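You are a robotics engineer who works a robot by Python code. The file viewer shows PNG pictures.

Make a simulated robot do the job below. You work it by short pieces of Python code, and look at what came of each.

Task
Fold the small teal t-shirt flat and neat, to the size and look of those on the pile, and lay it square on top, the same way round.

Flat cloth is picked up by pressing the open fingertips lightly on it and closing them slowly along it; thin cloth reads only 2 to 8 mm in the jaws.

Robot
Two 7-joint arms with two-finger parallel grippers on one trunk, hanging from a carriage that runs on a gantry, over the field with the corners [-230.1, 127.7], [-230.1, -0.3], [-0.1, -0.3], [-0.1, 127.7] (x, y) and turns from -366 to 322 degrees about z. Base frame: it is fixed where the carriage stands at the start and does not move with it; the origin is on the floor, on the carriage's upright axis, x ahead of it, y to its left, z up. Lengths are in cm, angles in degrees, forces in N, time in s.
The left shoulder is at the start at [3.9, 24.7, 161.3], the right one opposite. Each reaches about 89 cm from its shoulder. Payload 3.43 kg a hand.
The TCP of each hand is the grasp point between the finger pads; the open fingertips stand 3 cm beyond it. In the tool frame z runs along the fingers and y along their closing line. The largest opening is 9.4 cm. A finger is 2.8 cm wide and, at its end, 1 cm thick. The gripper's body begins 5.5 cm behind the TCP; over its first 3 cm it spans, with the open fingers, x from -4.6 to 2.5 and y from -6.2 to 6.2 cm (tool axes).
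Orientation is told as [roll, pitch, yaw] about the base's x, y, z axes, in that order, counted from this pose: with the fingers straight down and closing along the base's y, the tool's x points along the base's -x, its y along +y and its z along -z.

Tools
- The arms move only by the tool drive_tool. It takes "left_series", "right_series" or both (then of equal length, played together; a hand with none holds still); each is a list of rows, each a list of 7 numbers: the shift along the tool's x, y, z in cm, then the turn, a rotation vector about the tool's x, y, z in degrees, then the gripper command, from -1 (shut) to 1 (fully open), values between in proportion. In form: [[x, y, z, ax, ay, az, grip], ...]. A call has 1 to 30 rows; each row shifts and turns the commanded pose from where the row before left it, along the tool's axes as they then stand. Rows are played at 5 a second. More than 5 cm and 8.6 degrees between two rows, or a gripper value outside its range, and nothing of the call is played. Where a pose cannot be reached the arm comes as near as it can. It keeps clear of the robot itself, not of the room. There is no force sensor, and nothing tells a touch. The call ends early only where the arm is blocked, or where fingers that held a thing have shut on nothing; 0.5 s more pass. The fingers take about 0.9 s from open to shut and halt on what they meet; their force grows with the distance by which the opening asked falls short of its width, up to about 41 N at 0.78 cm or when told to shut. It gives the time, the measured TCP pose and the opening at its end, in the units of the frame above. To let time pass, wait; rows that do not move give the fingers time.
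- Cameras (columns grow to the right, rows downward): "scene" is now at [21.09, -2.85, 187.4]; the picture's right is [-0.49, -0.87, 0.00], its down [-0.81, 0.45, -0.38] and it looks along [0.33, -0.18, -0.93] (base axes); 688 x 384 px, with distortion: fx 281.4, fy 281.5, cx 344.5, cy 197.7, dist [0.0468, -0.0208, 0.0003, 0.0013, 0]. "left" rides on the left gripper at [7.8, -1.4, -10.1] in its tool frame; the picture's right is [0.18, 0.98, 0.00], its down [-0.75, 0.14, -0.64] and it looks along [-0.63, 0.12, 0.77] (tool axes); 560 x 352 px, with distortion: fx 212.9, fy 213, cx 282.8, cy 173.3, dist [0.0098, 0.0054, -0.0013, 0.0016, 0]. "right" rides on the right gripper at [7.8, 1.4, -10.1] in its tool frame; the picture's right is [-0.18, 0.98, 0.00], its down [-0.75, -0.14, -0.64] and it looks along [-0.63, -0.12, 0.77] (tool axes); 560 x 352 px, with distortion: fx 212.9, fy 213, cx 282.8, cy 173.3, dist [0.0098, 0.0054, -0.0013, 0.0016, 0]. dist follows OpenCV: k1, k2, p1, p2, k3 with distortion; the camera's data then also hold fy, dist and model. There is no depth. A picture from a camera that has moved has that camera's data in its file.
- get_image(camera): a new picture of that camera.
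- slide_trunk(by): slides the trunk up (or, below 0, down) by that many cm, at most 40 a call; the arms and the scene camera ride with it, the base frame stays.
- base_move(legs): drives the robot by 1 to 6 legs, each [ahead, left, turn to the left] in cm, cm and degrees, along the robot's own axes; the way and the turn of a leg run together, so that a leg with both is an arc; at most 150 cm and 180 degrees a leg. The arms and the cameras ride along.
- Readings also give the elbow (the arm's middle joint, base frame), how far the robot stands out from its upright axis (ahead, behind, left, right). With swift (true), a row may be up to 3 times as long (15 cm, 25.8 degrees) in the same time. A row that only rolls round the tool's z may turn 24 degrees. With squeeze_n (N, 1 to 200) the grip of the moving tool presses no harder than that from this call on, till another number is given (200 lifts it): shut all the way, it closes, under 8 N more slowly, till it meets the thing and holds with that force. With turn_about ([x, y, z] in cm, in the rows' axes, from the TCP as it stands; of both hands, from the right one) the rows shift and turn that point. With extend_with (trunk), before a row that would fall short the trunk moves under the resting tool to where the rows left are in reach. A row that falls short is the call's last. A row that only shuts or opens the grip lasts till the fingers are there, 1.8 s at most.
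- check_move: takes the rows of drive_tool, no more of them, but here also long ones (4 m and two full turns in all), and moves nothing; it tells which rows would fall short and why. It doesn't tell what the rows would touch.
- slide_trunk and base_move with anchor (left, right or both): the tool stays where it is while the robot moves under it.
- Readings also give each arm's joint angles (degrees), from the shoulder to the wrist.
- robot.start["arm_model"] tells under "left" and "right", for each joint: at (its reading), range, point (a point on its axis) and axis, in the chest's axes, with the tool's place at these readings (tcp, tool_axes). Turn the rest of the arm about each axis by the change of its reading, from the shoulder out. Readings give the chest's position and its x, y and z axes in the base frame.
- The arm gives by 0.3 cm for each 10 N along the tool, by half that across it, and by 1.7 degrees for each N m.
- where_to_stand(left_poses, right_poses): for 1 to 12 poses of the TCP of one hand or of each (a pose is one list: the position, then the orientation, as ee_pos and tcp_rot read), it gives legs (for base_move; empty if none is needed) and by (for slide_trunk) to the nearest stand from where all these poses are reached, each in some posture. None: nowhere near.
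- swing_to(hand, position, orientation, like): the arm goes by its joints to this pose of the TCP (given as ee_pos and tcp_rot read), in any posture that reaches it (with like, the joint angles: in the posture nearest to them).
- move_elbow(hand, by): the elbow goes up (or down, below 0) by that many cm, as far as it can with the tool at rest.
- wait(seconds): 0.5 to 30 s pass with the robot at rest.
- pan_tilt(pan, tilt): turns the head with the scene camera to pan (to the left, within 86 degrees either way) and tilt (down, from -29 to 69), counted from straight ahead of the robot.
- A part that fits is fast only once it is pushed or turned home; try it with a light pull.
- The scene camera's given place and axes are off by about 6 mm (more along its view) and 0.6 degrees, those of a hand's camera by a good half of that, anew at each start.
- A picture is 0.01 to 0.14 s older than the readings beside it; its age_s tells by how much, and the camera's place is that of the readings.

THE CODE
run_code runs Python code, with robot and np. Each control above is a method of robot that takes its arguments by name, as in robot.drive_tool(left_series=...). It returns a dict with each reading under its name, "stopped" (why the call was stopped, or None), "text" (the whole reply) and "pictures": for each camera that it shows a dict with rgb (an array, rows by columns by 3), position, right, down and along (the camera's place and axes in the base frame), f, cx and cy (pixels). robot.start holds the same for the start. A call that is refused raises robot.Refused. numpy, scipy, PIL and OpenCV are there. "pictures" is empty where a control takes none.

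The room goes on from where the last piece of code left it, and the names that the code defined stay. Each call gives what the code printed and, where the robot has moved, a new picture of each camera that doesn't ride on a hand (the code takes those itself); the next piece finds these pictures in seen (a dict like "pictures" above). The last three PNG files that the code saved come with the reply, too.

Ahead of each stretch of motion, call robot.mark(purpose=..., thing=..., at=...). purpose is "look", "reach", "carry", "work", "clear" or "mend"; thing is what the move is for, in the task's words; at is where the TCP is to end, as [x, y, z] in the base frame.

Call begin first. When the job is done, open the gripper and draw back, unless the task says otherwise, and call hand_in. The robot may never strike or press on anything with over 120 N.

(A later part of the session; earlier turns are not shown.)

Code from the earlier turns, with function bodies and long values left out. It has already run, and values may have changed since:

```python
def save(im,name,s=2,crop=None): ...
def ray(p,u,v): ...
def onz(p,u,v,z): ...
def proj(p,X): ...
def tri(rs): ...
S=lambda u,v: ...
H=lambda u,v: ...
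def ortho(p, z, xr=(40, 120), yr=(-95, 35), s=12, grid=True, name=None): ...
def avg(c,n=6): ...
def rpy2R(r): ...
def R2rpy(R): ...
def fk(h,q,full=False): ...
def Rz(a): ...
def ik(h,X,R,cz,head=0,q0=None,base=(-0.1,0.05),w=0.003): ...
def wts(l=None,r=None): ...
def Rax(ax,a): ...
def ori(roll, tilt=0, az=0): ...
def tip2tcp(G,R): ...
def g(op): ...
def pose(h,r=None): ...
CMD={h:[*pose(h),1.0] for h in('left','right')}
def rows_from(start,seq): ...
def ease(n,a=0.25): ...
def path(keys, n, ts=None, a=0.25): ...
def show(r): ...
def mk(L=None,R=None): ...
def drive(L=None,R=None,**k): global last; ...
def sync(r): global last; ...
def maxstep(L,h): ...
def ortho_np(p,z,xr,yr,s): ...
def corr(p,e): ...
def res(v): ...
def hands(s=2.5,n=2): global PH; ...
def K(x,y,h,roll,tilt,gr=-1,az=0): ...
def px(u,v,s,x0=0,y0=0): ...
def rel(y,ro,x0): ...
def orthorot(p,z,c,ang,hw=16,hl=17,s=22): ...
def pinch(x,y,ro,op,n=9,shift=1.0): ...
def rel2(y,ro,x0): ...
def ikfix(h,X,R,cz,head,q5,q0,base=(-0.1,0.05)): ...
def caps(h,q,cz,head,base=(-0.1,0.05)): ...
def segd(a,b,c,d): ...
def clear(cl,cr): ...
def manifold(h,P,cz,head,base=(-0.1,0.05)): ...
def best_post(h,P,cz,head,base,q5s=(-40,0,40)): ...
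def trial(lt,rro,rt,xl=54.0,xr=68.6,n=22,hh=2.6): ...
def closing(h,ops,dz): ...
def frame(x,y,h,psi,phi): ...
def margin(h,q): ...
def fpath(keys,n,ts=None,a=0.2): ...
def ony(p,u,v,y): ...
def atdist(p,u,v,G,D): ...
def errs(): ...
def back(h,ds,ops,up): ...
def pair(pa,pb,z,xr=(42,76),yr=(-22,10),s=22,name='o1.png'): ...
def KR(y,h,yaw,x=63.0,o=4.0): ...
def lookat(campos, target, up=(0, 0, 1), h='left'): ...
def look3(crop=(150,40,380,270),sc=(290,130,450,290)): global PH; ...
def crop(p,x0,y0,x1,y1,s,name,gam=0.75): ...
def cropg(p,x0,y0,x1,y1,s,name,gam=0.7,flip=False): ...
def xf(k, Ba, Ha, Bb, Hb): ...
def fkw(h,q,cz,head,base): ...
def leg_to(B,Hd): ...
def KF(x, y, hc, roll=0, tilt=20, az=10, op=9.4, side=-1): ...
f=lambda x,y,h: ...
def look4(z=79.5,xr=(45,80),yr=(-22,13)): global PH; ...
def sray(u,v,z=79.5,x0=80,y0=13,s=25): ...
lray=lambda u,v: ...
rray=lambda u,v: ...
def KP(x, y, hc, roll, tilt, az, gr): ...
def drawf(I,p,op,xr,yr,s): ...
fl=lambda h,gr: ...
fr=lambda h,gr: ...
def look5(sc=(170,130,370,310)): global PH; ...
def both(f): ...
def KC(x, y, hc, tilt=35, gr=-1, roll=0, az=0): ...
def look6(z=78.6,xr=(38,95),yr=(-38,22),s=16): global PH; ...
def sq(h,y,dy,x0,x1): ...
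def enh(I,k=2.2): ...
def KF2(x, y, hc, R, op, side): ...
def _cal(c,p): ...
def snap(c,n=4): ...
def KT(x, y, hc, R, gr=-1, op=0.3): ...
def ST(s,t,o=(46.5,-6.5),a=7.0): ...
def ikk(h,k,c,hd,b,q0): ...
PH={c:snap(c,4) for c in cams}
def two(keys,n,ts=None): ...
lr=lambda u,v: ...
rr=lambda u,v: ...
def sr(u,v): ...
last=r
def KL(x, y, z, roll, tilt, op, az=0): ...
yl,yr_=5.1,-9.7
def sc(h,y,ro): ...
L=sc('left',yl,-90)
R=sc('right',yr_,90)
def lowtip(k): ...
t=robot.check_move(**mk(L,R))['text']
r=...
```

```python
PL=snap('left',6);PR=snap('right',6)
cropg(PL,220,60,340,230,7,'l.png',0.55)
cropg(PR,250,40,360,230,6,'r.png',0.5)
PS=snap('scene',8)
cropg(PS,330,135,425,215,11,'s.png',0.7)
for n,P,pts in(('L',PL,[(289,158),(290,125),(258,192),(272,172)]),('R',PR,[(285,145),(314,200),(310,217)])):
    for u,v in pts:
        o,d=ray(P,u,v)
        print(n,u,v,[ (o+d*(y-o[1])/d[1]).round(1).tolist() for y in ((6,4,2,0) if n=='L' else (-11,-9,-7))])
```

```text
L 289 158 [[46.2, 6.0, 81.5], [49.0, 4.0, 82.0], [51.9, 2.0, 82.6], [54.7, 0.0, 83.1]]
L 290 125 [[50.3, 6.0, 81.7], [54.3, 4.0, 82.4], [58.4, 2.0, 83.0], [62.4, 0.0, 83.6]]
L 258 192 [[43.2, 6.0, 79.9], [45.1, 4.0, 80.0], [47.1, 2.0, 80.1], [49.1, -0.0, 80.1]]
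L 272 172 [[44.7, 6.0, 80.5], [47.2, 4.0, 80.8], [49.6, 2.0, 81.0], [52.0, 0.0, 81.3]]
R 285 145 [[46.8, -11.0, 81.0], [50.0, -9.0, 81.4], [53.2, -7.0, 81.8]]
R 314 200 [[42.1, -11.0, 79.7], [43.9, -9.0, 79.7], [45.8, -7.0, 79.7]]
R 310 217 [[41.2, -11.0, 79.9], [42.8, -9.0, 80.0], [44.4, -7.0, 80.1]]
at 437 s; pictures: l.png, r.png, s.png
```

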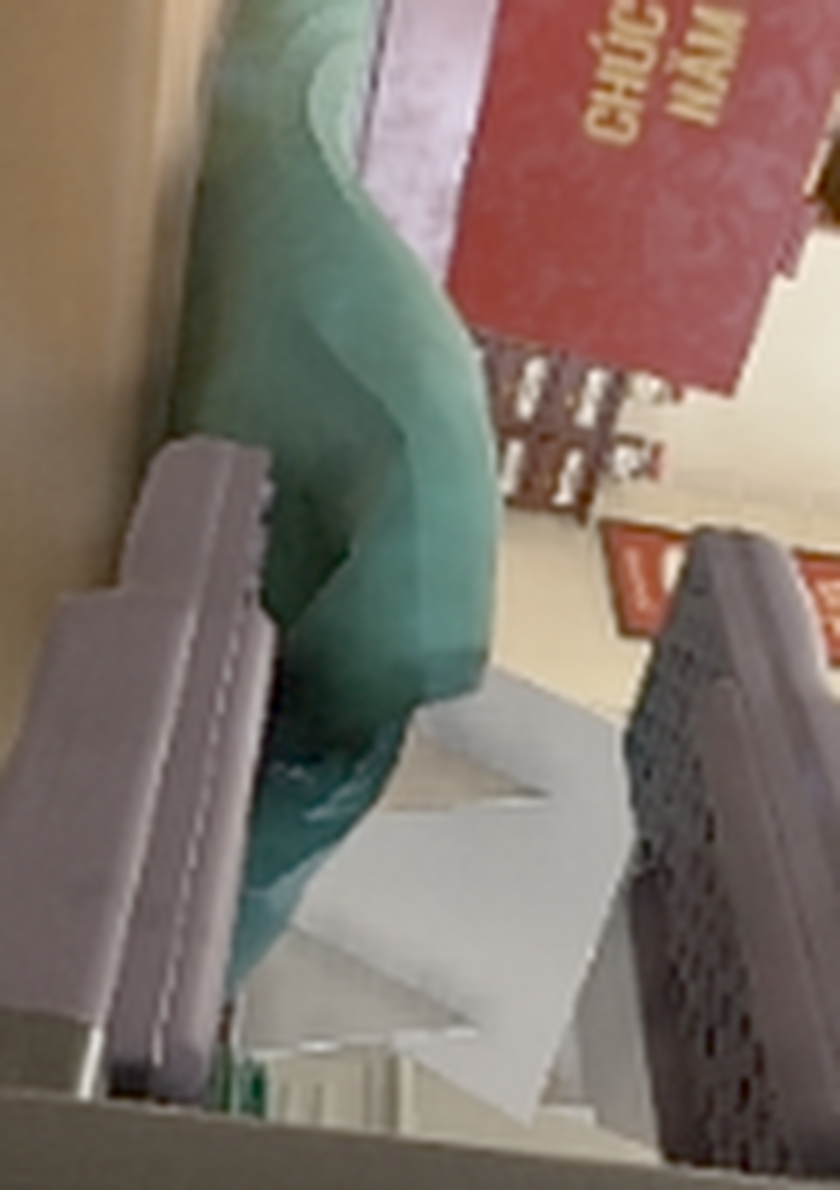

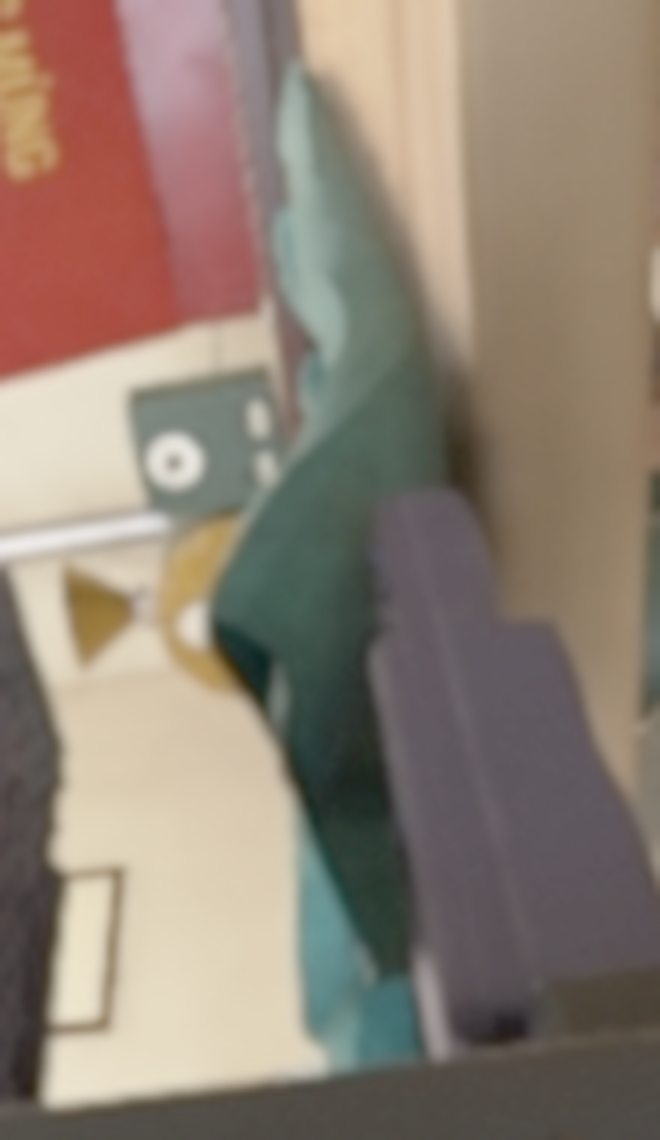

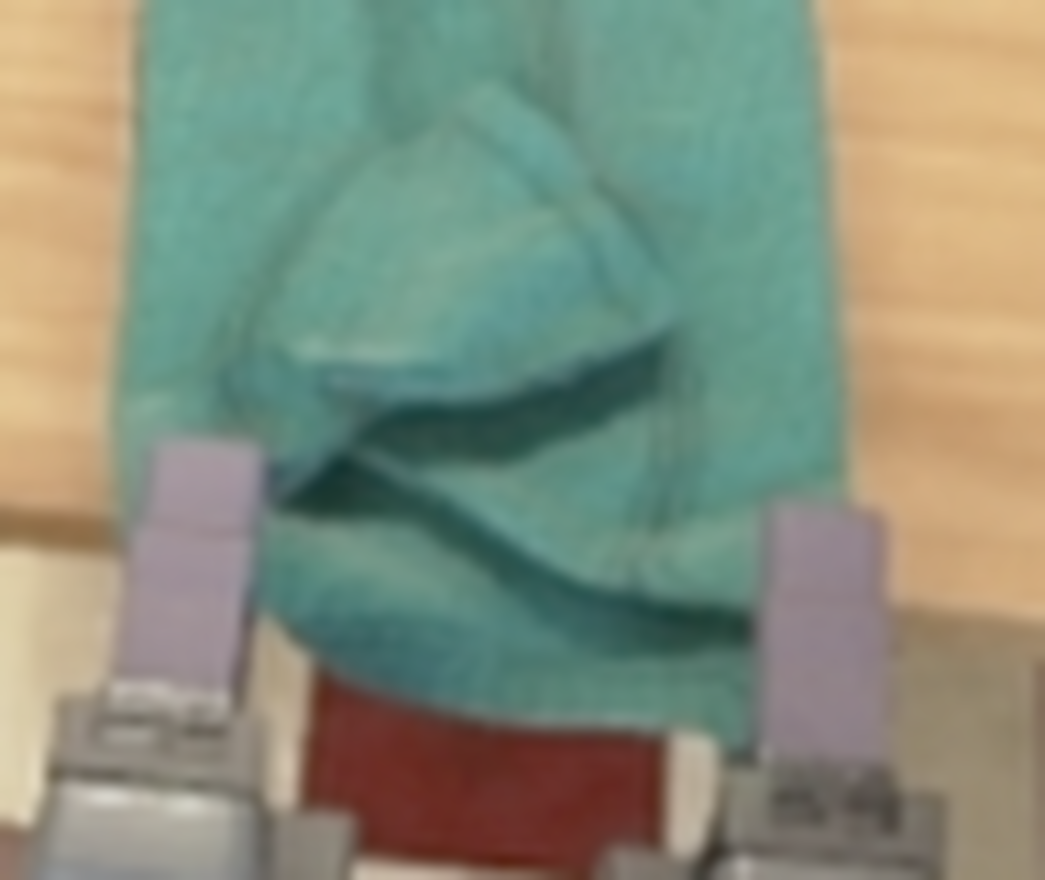

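```python
robot.mark(purpose='reach',thing='shoulders of the teal t-shirt',at=[44,4.8,81.5])
L=path([CMD['left'],KL(47.0,4.8,80.0,-90,93,4)],6)
R=path([CMD['right'],KL(50.3,-9.7,79.5,90,90,2.6)],6)
t=robot.check_move(**mk(L,R))['text'];print(t)
if 'every row' in t:
    r=drive(L,R)
    PL=snap('left',6);PR=snap('right',6)
    cropg(PL,220,60,340,230,6,'l.png',0.55)
    cropg(PR,250,40,360,230,5,'r.png',0.5)
    PS=snap('scene',8)
    cropg(PS,330,135,425,215,10,'s.png',0.7)
```

```text
every row is in reach
left [43.81, 4.79, 81.76] [93.0, -0.1, -90.0] gap 4.03 q [55.7, 12.9, -116.4, 70.9, 77.1, -50.8, -39.4] elb [12.6, 29.3, 95.7] err [-0.09 -0.01 -0.08]
right [47.24, -9.67, 80.71] [-90.3, -0.2, 90.0] gap 2.7 q [25.7, 13.2, -57.6, 75.1, 46.8, -14.7, -63.1] elb [1.1, -29.8, 86.3] err [-0.06  0.03 -0.09]
chest [-18.67, 0.13, 115.84] [-18.63, 0.14, -0.6] t 438.6 stopped None
at 439 s; pictures: scene, l.png, r.png, s.png
```

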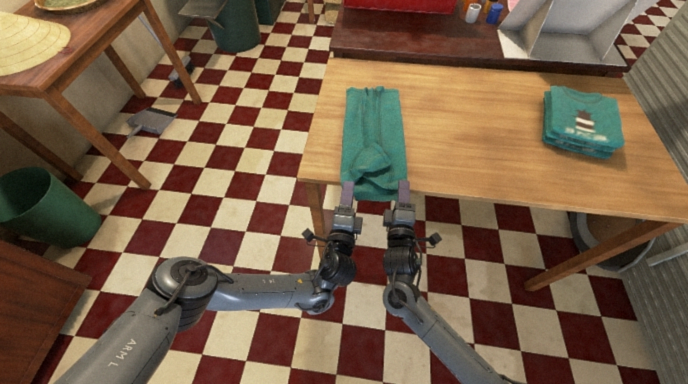

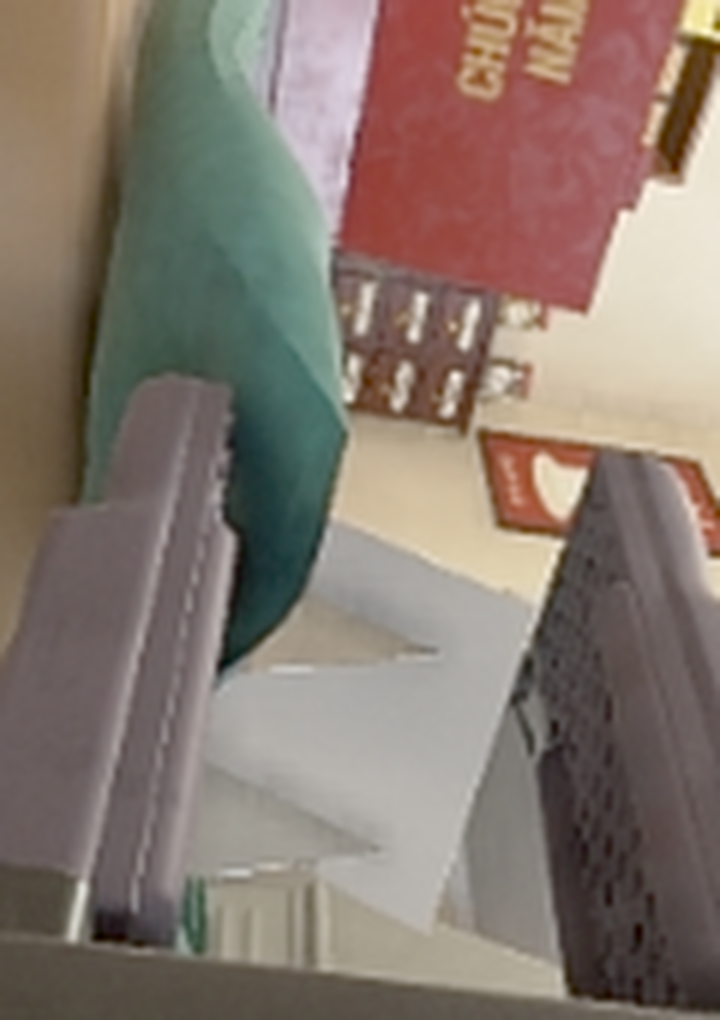

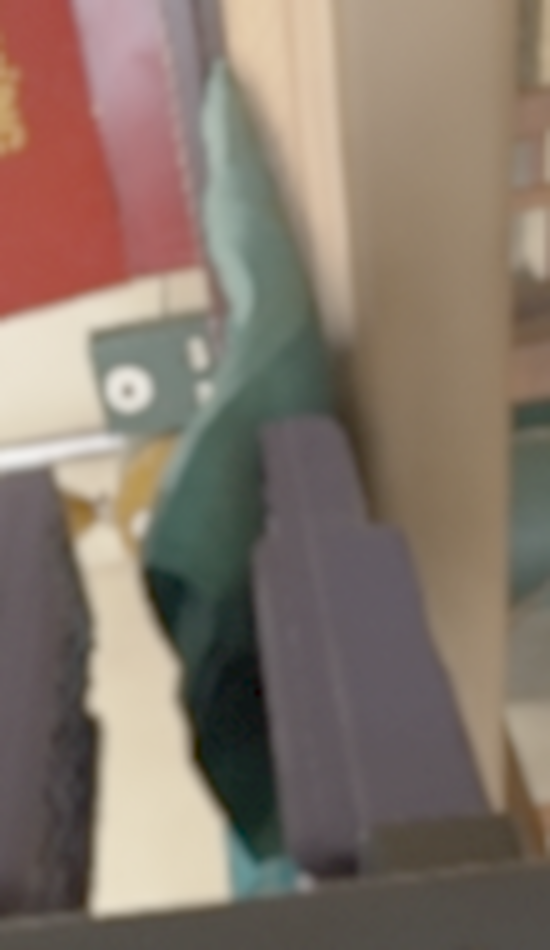

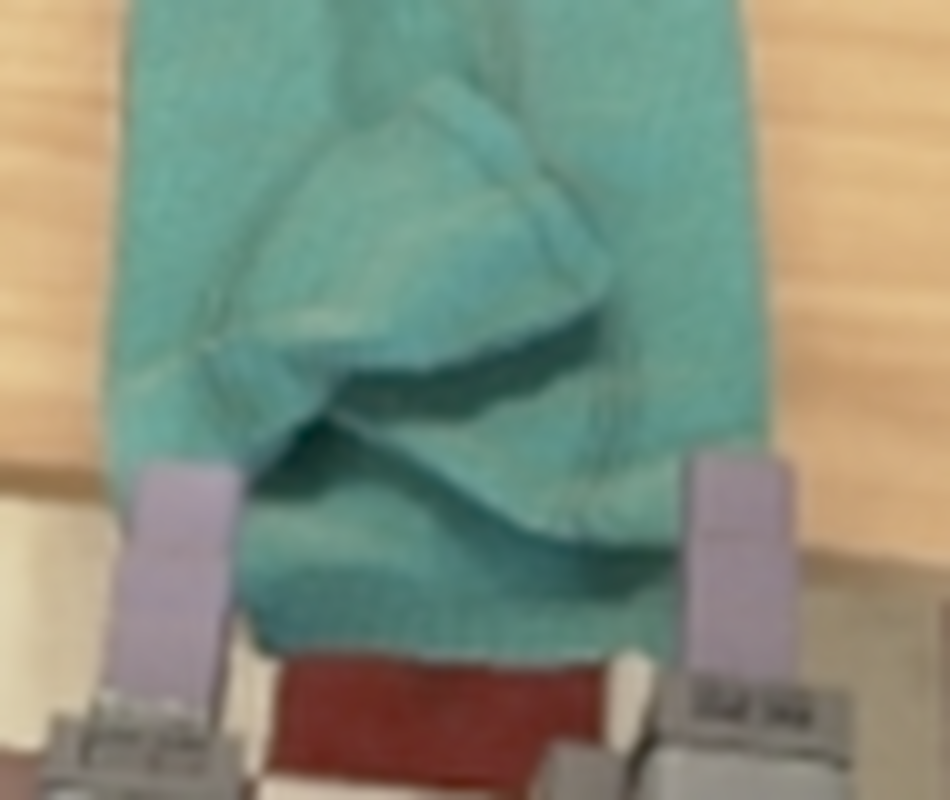

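```python
for n,P,pts in(('L',PL,[(220+345/6,60+430/6),(220+300/6,60+610/6),(220+225/6,60+670/6),(220+330/6,60+250/6)]),('R',PR,[(250+145/5,40+570/5),(250+255/5,40+860/5)])):
    for u,v in pts:
        o,d=ray(P,u,v)
        print(n,round(u),round(v),[ (o+d*(y-o[1])/d[1]).round(1).tolist() for y in ((7,6,5,4,3) if n=='L' else (-11,-10,-9,-8))])
enh(ortho(PS,80.5,(40,62),(-16,12),34),1.5).save('s.png')
```

```text
L 278 132 [[44.4, 7.0, 81.0], [46.2, 6.0, 81.2], [48.1, 5.0, 81.4], [49.9, 4.0, 81.7], [51.7, 3.0, 81.9]]
L 270 162 [[41.6, 7.0, 80.5], [42.9, 6.0, 80.7], [44.3, 5.0, 80.8], [45.6, 4.0, 81.0], [47.0, 3.0, 81.2]]
L 258 172 [[40.8, 7.0, 80.0], [42.0, 6.0, 80.1], [43.2, 5.0, 80.1], [44.4, 4.0, 80.2], [45.6, 3.0, 80.3]]
L 275 102 [[48.6, 7.0, 80.9], [51.2, 6.0, 81.2], [53.7, 5.0, 81.4], [56.3, 4.0, 81.6], [58.9, 3.0, 81.9]]
R 279 154 [[46.9, -11.0, 80.7], [48.4, -10.0, 80.9], [49.9, -9.0, 81.1], [51.4, -8.0, 81.4]]
R 301 212 [[42.5, -11.0, 79.7], [43.4, -10.0, 79.8], [44.2, -9.0, 79.9], [45.0, -8.0, 79.9]]
at 439 s; pictures: s.png
```

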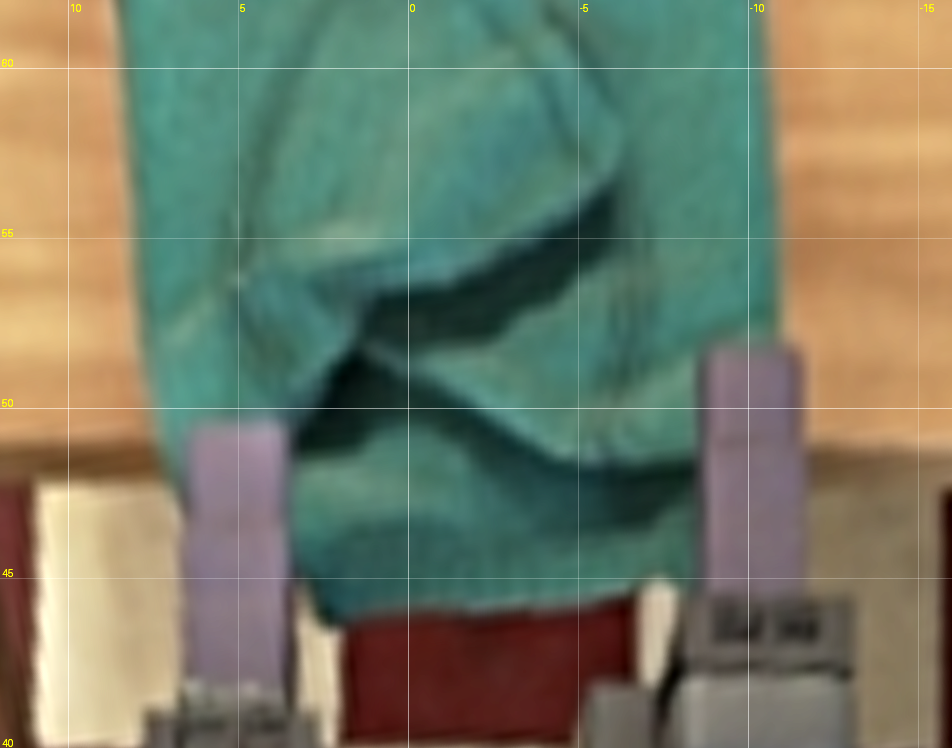

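```python
robot.mark(purpose='reach',thing='shoulders of the teal t-shirt',at=[47,6.0,81.3])
L=path([CMD['left'],KL(48.0,5.8,80.0,-90,93,3.8),KL(49.9,6.1,79.6,-90,91,3.6)],8)
R=path([CMD['right'],KL(50.3,-9.7,79.45,90,90,0)],8)
t=robot.check_move(**mk(L,R))['text'];print(t)
def peek():
    global PL,PR,PS
    PL=snap('left',6);PR=snap('right',6);PS=snap('scene',8)
    cropg(PL,220,60,340,230,6,'l.png',0.55)
    cropg(PR,250,40,360,230,5,'r.png',0.5)
    enh(ortho(PS,80.5,(40,62),(-16,12),34),1.5).save('s.png')
if 'every row' in t:
    r=drive(L,R);peek()
```

```text
every row is in reach
left [46.81, 6.12, 81.27] [90.9, -0.1, -89.9] gap 3.72 q [55.3, 15.0, -111.1, 68.6, 66.7, -47.9, -33.1] elb [12.5, 30.4, 95.9] err [-0.06  0.02 -0.08]
right [47.22, -9.74, 79.35] [-89.8, -0.1, 90.0] gap 0.68 q [25.4, 12.5, -57.6, 72.6, 46.6, -13.3, -62.1] elb [1.0, -29.4, 86.3] err [-0.08 -0.04 -0.1 ]
chest [-18.68, 0.14, 115.93] [-18.63, 0.15, -0.6] t 441.1 stopped None
at 443 s; pictures: scene, l.png, r.png, s.png
```

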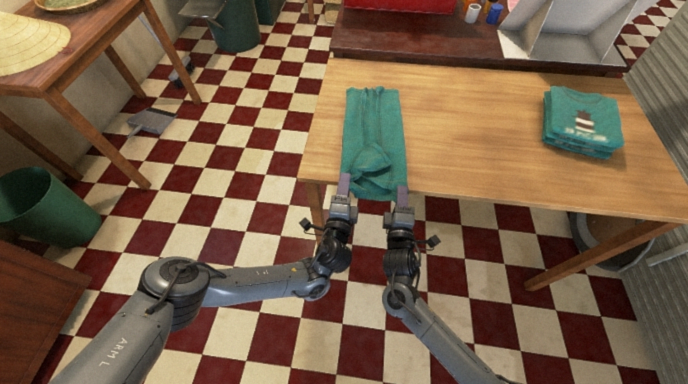

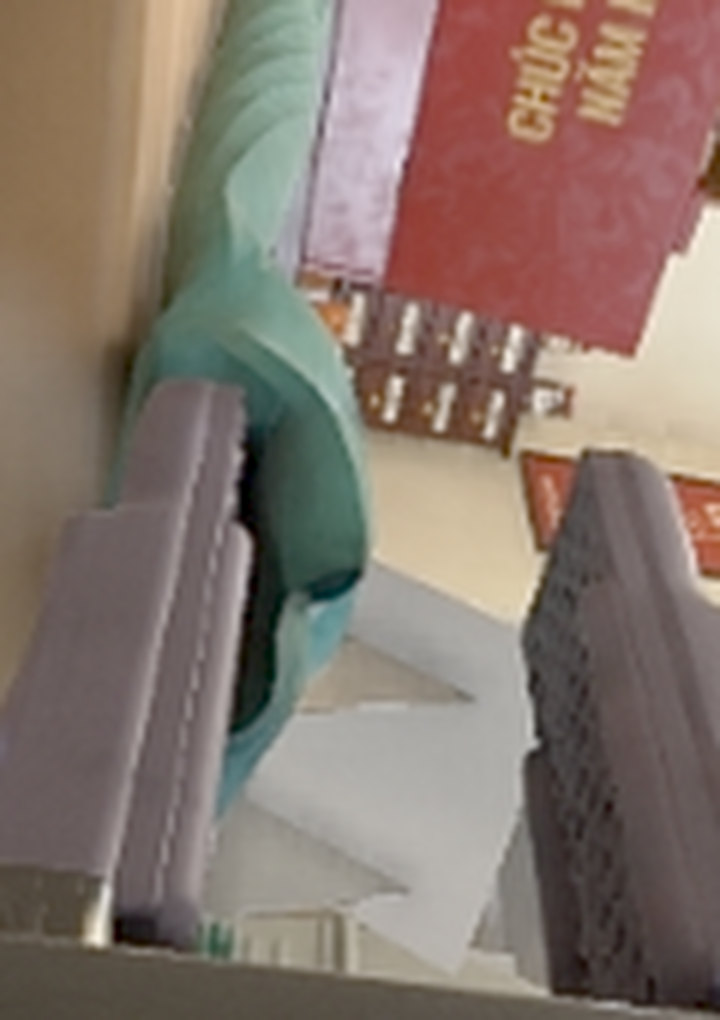

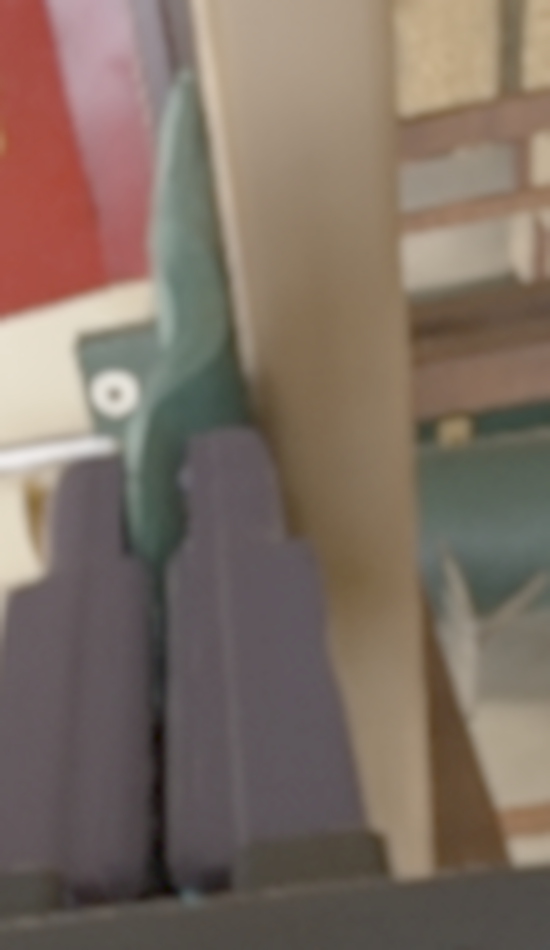

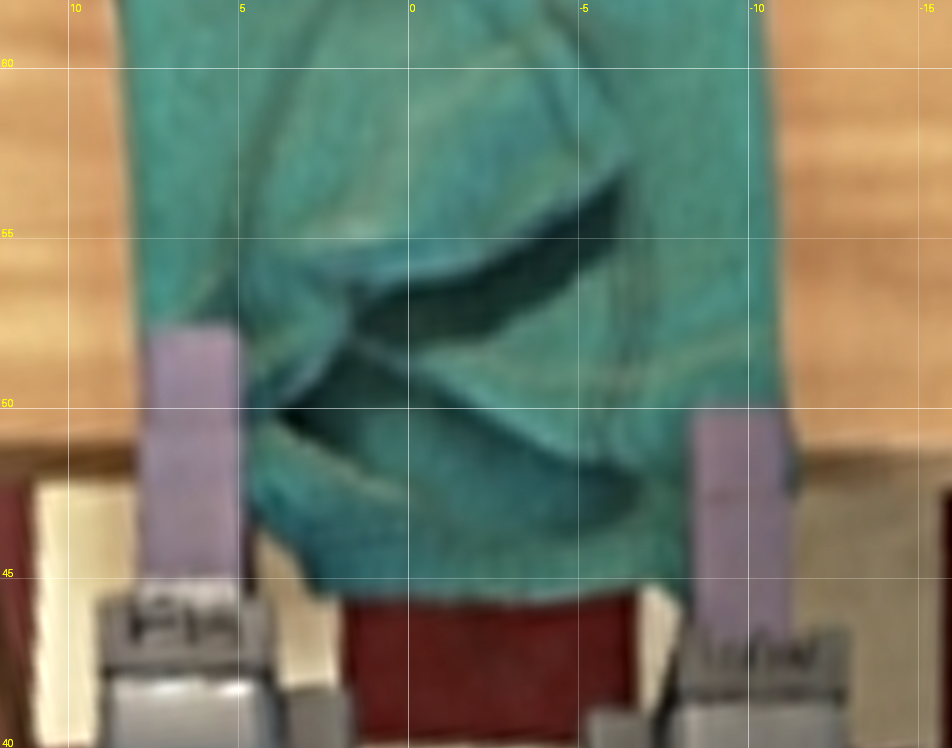

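```python
for u,v in [(220+362/6,60+570/6),(220+368/6,60+500/6),(220+340/6,60+370/6),(220+280/6,60+280/6),(220+290/6,60+600/6),(220+265/6,60+720/6),(220+180/6,60+300/6),(220+225/6,60+340/6)]:
    o,d=ray(PL,u,v)
    print(round(u),round(v),[ (o+d*(y-o[1])/d[1]).round(1).tolist() for y in (8,7,6,5,4,3)])
PH['scene']=PS
print(tri([ray(PL,220+362/6,60+570/6),sray(275,415,80.5,62,12,34)]))
print(tri([ray(PL,220+310/6,60+600/6),sray(275,415,80.5,62,12,34)]))
cropg(PL,235,85,305,205,10,'l.png',0.5)
cropg(PS,335,160,385,205,20,'s.png',0.7)
print(last['right_finger_gap'])
```

```text
280 155 [[45.7, 8.0, 80.7], [47.1, 7.0, 80.9], [48.6, 6.0, 81.0], [50.0, 5.0, 81.2], [51.5, 4.0, 81.4], [52.9, 3.0, 81.6]]
281 143 [[46.8, 8.0, 80.7], [48.4, 7.0, 80.9], [50.0, 6.0, 81.1], [51.7, 5.0, 81.3], [53.3, 4.0, 81.5], [54.9, 3.0, 81.8]]
277 122 [[49.2, 8.0, 80.5], [51.3, 7.0, 80.6], [53.3, 6.0, 80.8], [55.4, 5.0, 80.9], [57.4, 4.0, 81.1], [59.4, 3.0, 81.3]]
267 107 [[51.2, 8.0, 79.8], [53.6, 7.0, 79.8], [56.0, 6.0, 79.8], [58.4, 5.0, 79.9], [60.8, 4.0, 79.9], [63.1, 3.0, 80.0]]
268 160 [[45.1, 8.0, 80.1], [46.5, 7.0, 80.2], [47.8, 6.0, 80.3], [49.2, 5.0, 80.4], [50.5, 4.0, 80.5], [51.9, 3.0, 80.6]]
264 180 [[43.7, 8.0, 79.9], [44.8, 7.0, 80.0], [45.9, 6.0, 80.1], [47.0, 5.0, 80.2], [48.1, 4.0, 80.2], [49.3, 3.0, 80.3]]
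250 110 [[50.3, 8.0, 78.7], [52.5, 7.0, 78.6], [54.7, 6.0, 78.4], [56.9, 5.0, 78.3], [59.1, 4.0, 78.2], [61.3, 3.0, 78.0]]
258 117 [[49.5, 8.0, 79.2], [51.6, 7.0, 79.2], [53.7, 6.0, 79.2], [55.7, 5.0, 79.1], [57.8, 4.0, 79.1], [59.9, 3.0, 79.0]]
(array([49.89582469,  4.38742962, 81.02650642]), [0.63, 0.63])
(array([49.97966425,  4.13354202, 80.5675749 ]), [0.29, 0.29])
0.68
at 443 s; pictures: l.png, s.png
```

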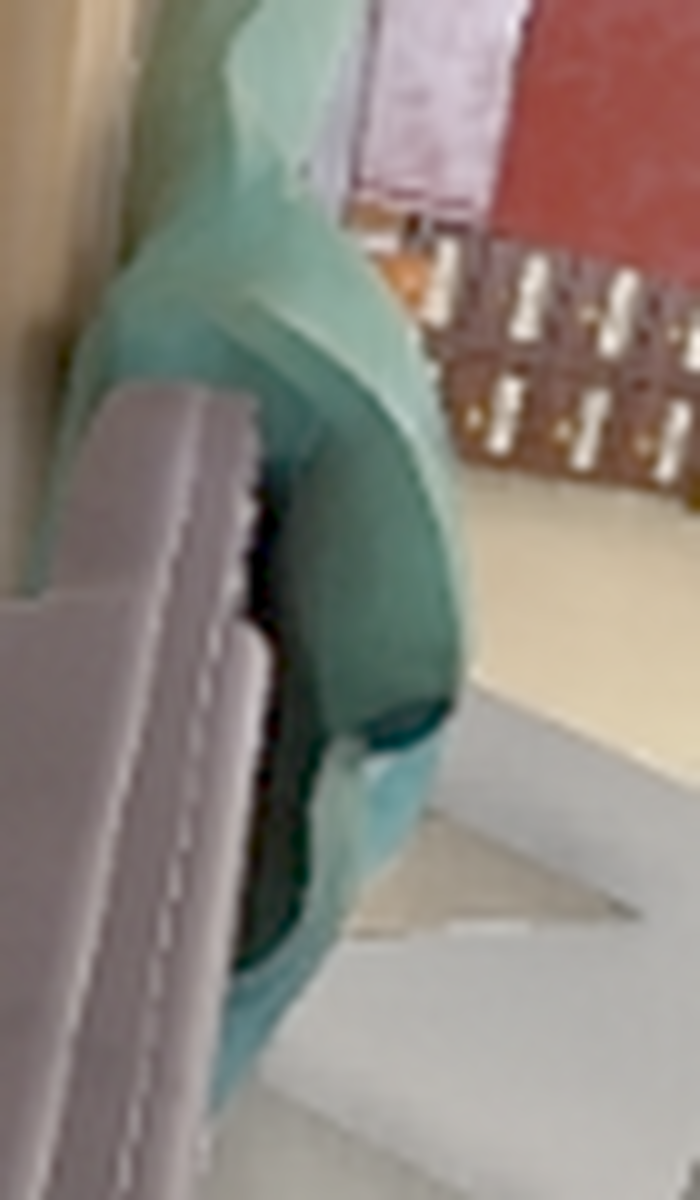

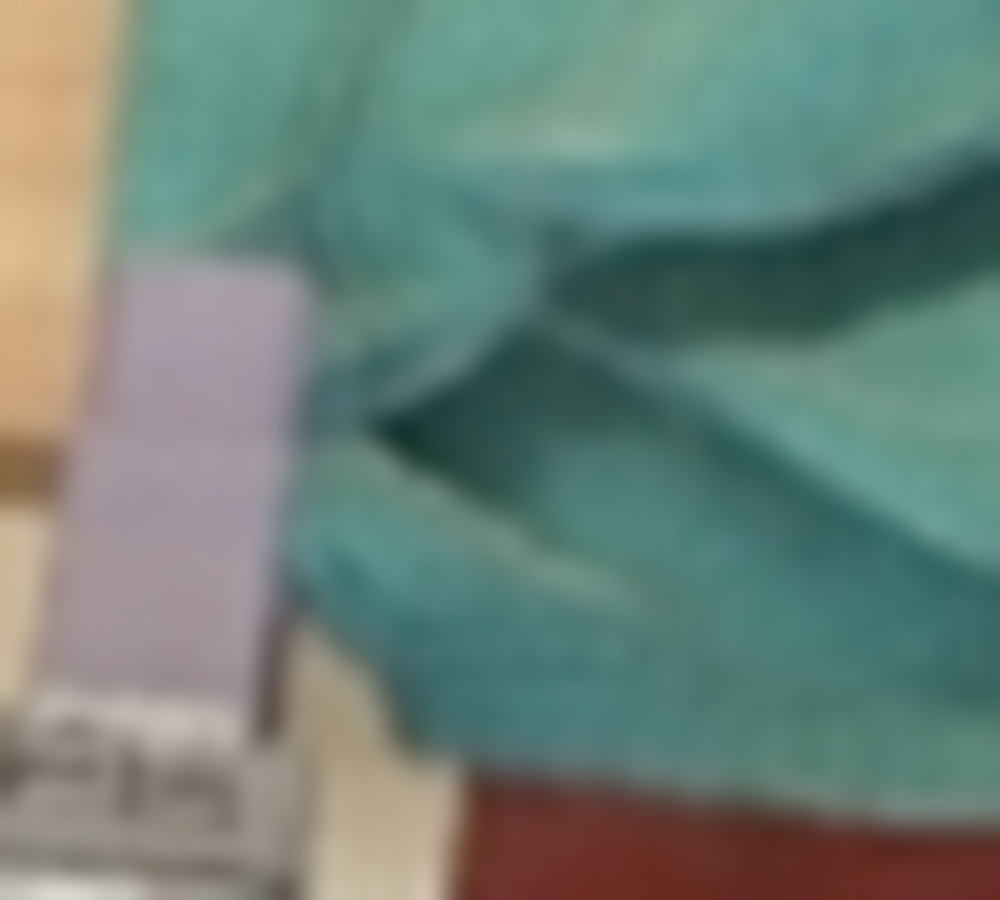

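```python
robot.mark(purpose='reach',thing='left shoulder of the teal t-shirt',at=[46.2,5.6,80])
L=path([CMD['left'],KL(49.7,5.6,79.5,-90,117,3.8)],8)
print(maxstep(L,'left'))
t=robot.check_move(**mk(L,None))['text'];print(t)
if 'every row' in t:
    r=drive(L,None);peek()
```

```text
(np.float64(0.27), np.float64(4.01))
every row is in reach
left [46.17, 5.68, 79.83] [116.8, -0.2, -89.8] gap 3.72 q [43.0, -9.6, -142.2, 6.8, 72.1, -55.3, 0.7] elb [6.2, 17.0, 89.9] err [ 0.01  0.08 -0.  ]
right [47.28, -9.66, 79.4] [-89.8, -0.1, 90.0] gap 0.68 q [25.5, 12.5, -57.6, 72.8, 46.6, -13.4, -62.2] elb [1.0, -29.4, 86.2] err [-0.02  0.04 -0.05]
chest [-18.65, 0.18, 115.85] [-18.63, 0.15, -0.6] t 444.8 stopped None
at 445 s; pictures: scene, l.png, r.png, s.png
```

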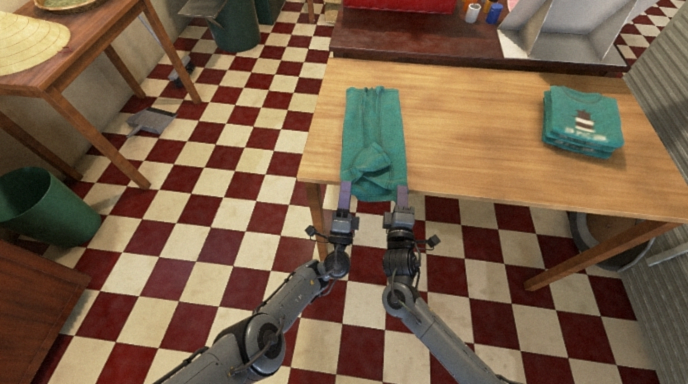

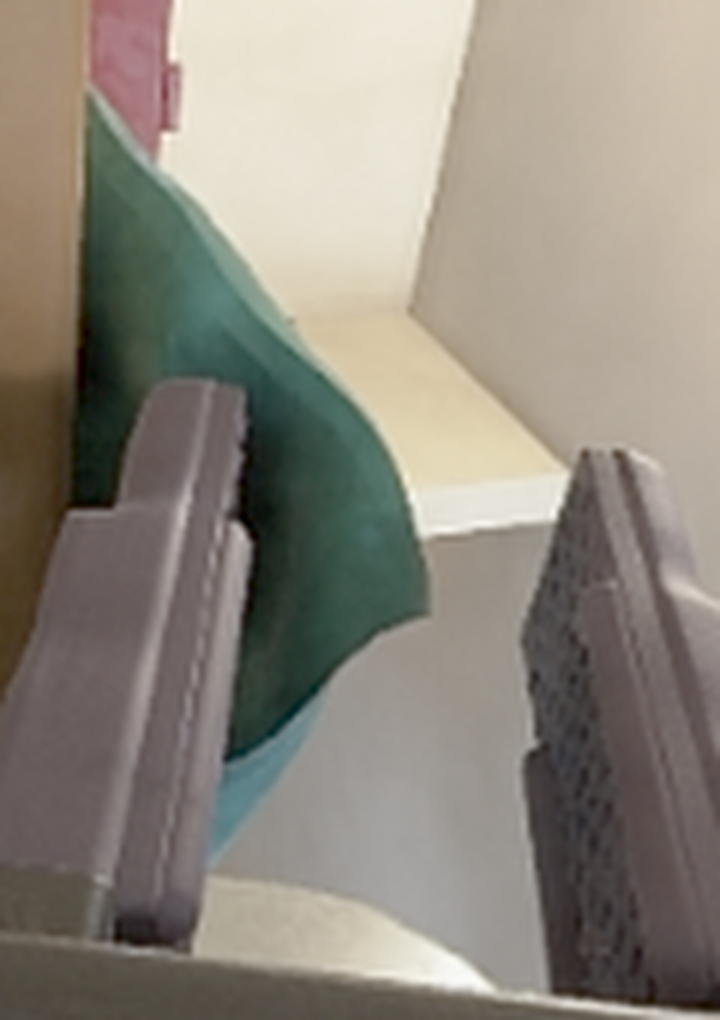

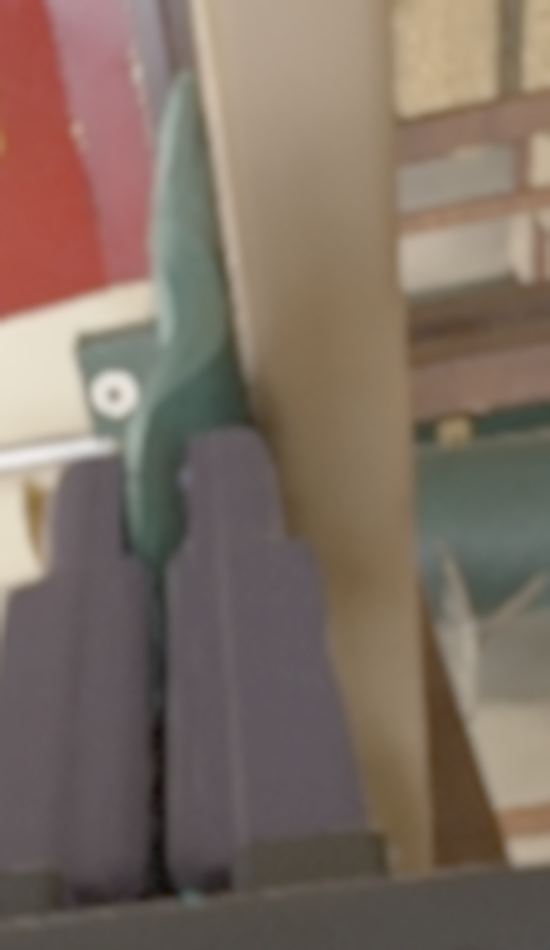

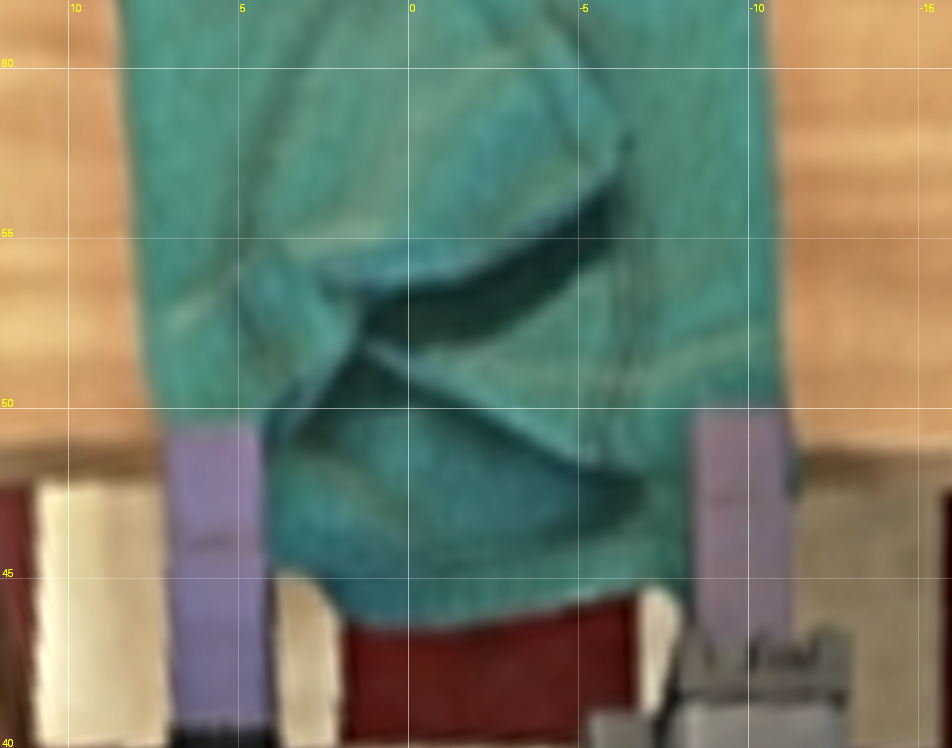

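```python
X,Rr=pose('left')
for u,v in [(220+430/6,60+610/6),(220+420/6,60+520/6),(220+380/6,60+430/6),(220+300/6,60+350/6),(220+345/6,60+665/6),(220+235/6,60+755/6)]:
    o,d=ray(PL,u,v)
    out=[]
    for y in (7,6,5,4):
        P=o+d*(y-o[1])/d[1];T=Rr.T@(P-X)
        out.append(f"y{y}: x{P[0]:.1f} z{P[2]:.1f} depth {3-T[2]:.1f}")
    print(round(u),round(v),' | '.join(out))
cropg(PL,235,85,320,215,8,'l.png',0.5)
cropg(PS,335,160,385,205,20,'s.png',0.7)
```

```text
292 162 y7: x45.2 z79.4 depth 4.0 | y6: x46.3 z80.2 depth 2.7 | y5: x47.5 z81.1 depth 1.3 | y4: x48.6 z82.0 depth -0.1
290 147 y7: x46.5 z80.0 depth 2.6 | y6: x47.8 z80.9 depth 1.0 | y5: x49.2 z81.9 depth -0.6 | y4: x50.5 z82.9 depth -2.2
283 132 y7: x48.2 z80.4 depth 1.0 | y6: x49.7 z81.4 depth -0.9 | y5: x51.3 z82.4 depth -2.8 | y4: x52.9 z83.5 depth -4.6
270 118 y7: x50.0 z80.3 depth -0.6 | y6: x51.8 z81.3 depth -2.7 | y5: x53.7 z82.3 depth -4.8 | y4: x55.6 z83.3 depth -6.9
278 171 y7: x44.7 z78.3 depth 5.0 | y6: x45.8 z79.0 depth 3.7 | y5: x46.8 z79.7 depth 2.5 | y4: x47.9 z80.4 depth 1.2
259 186 y7: x44.0 z77.0 depth 6.2 | y6: x44.9 z77.5 depth 5.1 | y5: x45.9 z78.0 depth 4.1 | y4: x46.8 z78.6 depth 3.0
at 445 s; pictures: l.png, s.png
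```

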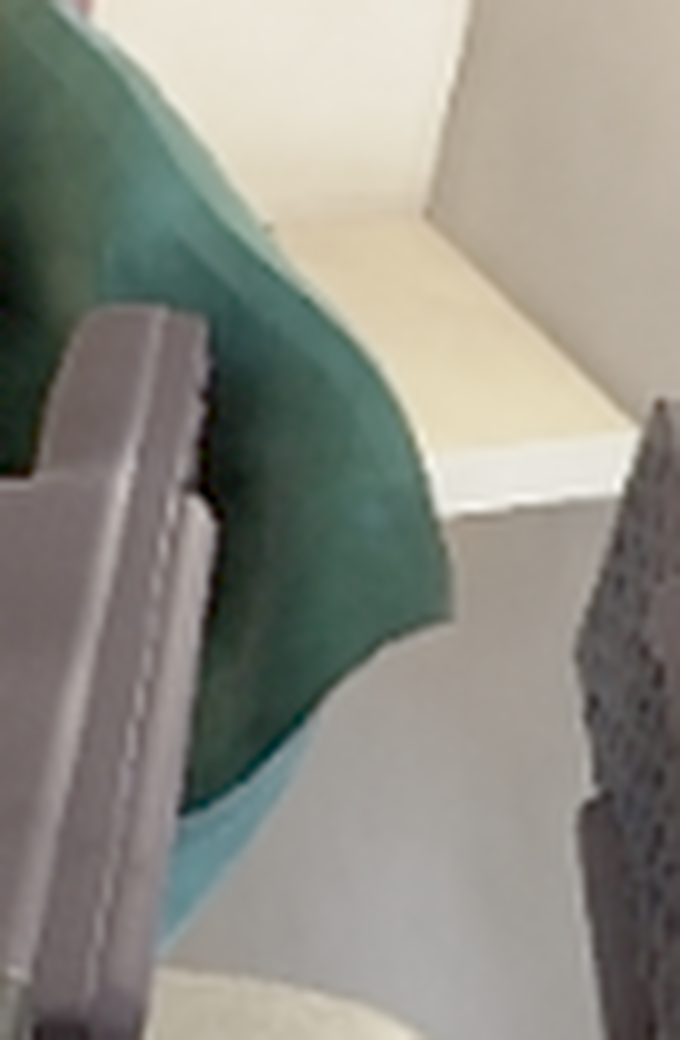

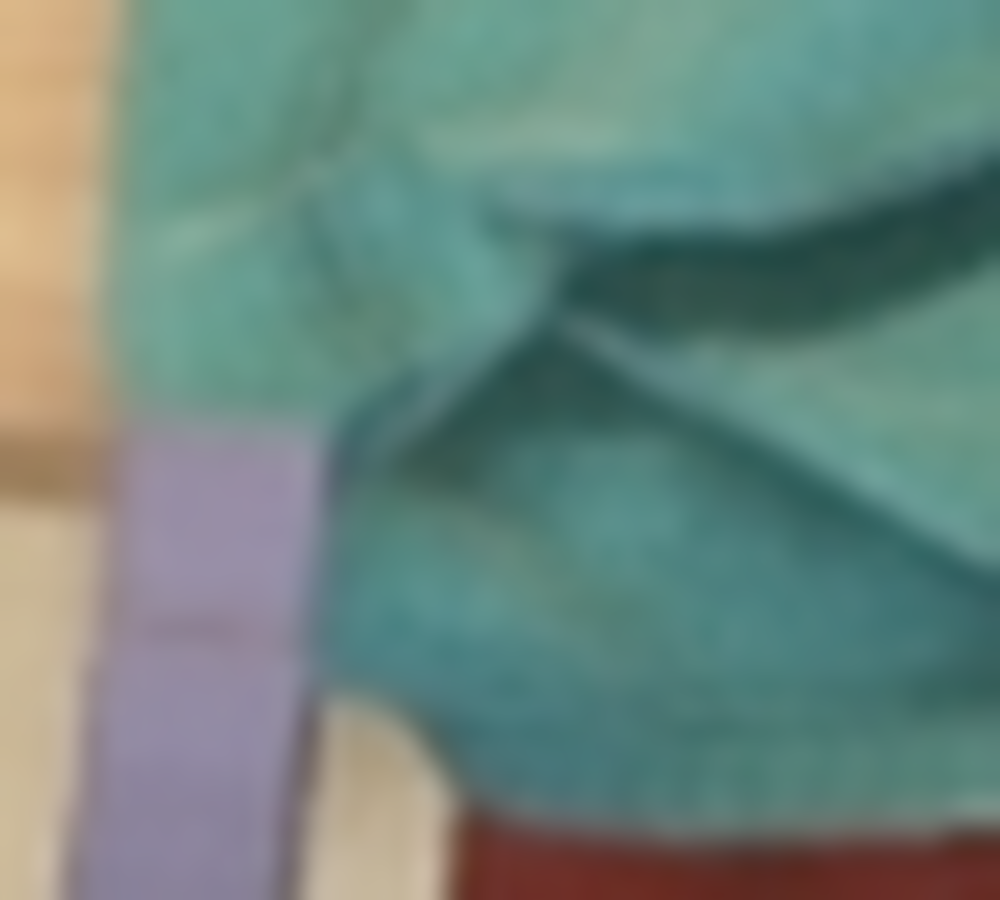

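```python
robot.mark(purpose='reach',thing='left shoulder of the teal t-shirt',at=[46.9,5.6,78.5])
L=path([CMD['left'],KL(49.7,5.6,79.3,-90,110,0)],7)
L=L+[L[-1]]*2
t=robot.check_move(**mk(L,None))['text'];print(t)
if 'every row' in t:
    r=drive(L,None);peek()
```

```text
every row is in reach
left [46.87, 5.56, 78.22] [110.2, -0.1, -89.6] gap 0.65 q [45.2, -5.6, -129.0, 19.4, 74.0, -45.9, -9.6] elb [7.9, 18.8, 90.9] err [-0.01 -0.04 -0.05]
right [47.25, -9.73, 79.37] [-89.8, -0.1, 90.0] gap 0.68 q [25.5, 12.5, -57.6, 72.7, 46.6, -13.4, -62.1] elb [1.0, -29.4, 86.2] err [-0.05 -0.03 -0.08]
chest [-18.67, 0.14, 115.84] [-18.63, 0.14, -0.6] t 446.9 stopped None
at 447 s; pictures: scene, l.png, r.png, s.png
```

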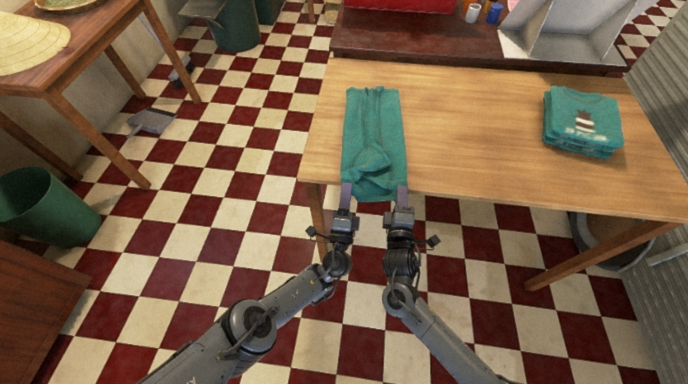

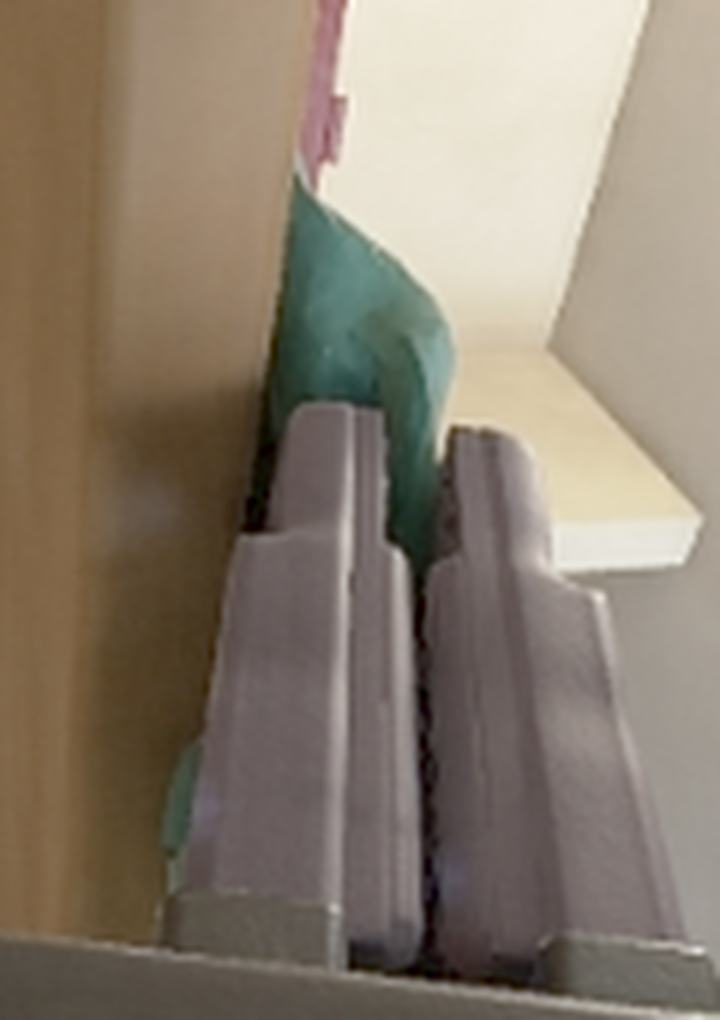

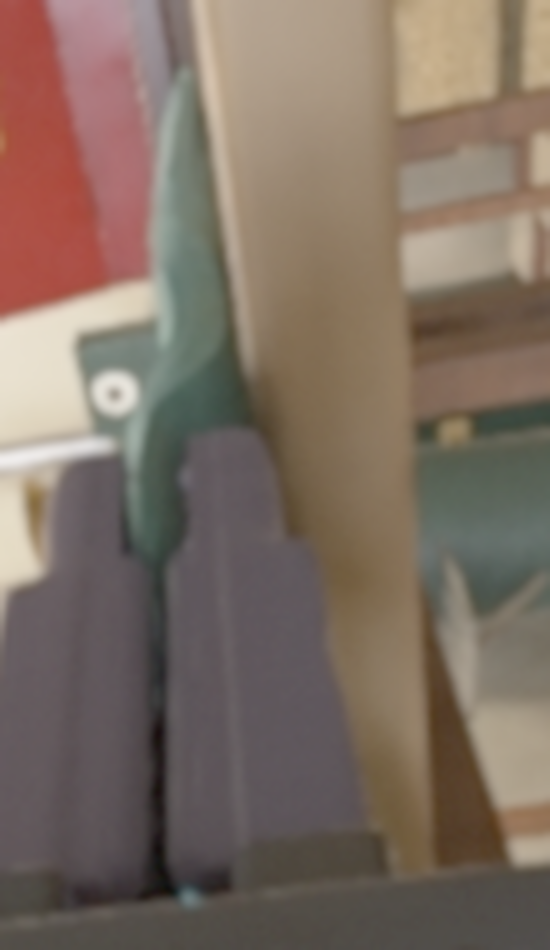

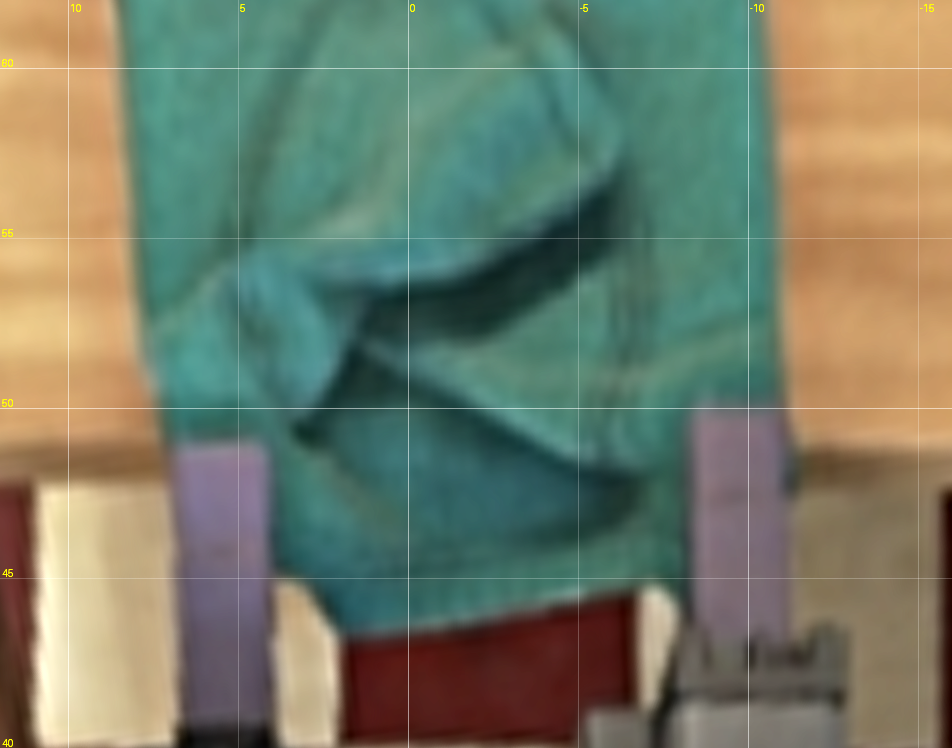

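```python
YL,YR,DXL=5.6,-9.8,-0.4
def two2(keys,n,ts=None,dx=0,azl=0,azr=0,start=None):
    s=start or (CMD['left'],CMD['right'])
    return (path([s[0]]+[K(x+DXL+dx,YL+dy,h,-90,t,gr,azl) for x,dy,h,t,gr in keys],n,ts),path([s[1]]+[K(x+dx,YR+dy,h,90,t,gr,azr) for x,dy,h,t,gr in keys],n,ts))
L,R=two2([(48,0,5.5,88,-1),(45.5,0,12.5,74,-1),(44,0,19,64,-1)],18)
print(maxstep(L,'left'),maxstep(R,'right'))
print(robot.check_move(**mk(L,R))['text'])
L1,R1=two2([(48,0,5.5,88,-1),(45.5,0,12.5,74,-1),(44,0,19,64,-1)],12)
L2,R2=two2([(66.5,0,11.5,40,-1),(71,0,2.2,14,-1),(79,0,2.2,25,-1)],15,dx=-18.1,start=(L1[-1],R1[-1]))
print(robot.check_move(**mk(L1+L2,R1+R2))['text'])
```

```text
(np.float64(1.76), np.float64(4.55)) (np.float64(1.82), np.float64(2.89))
every row is in reach
every row is in reach
at 447 s; pictures: scene
```

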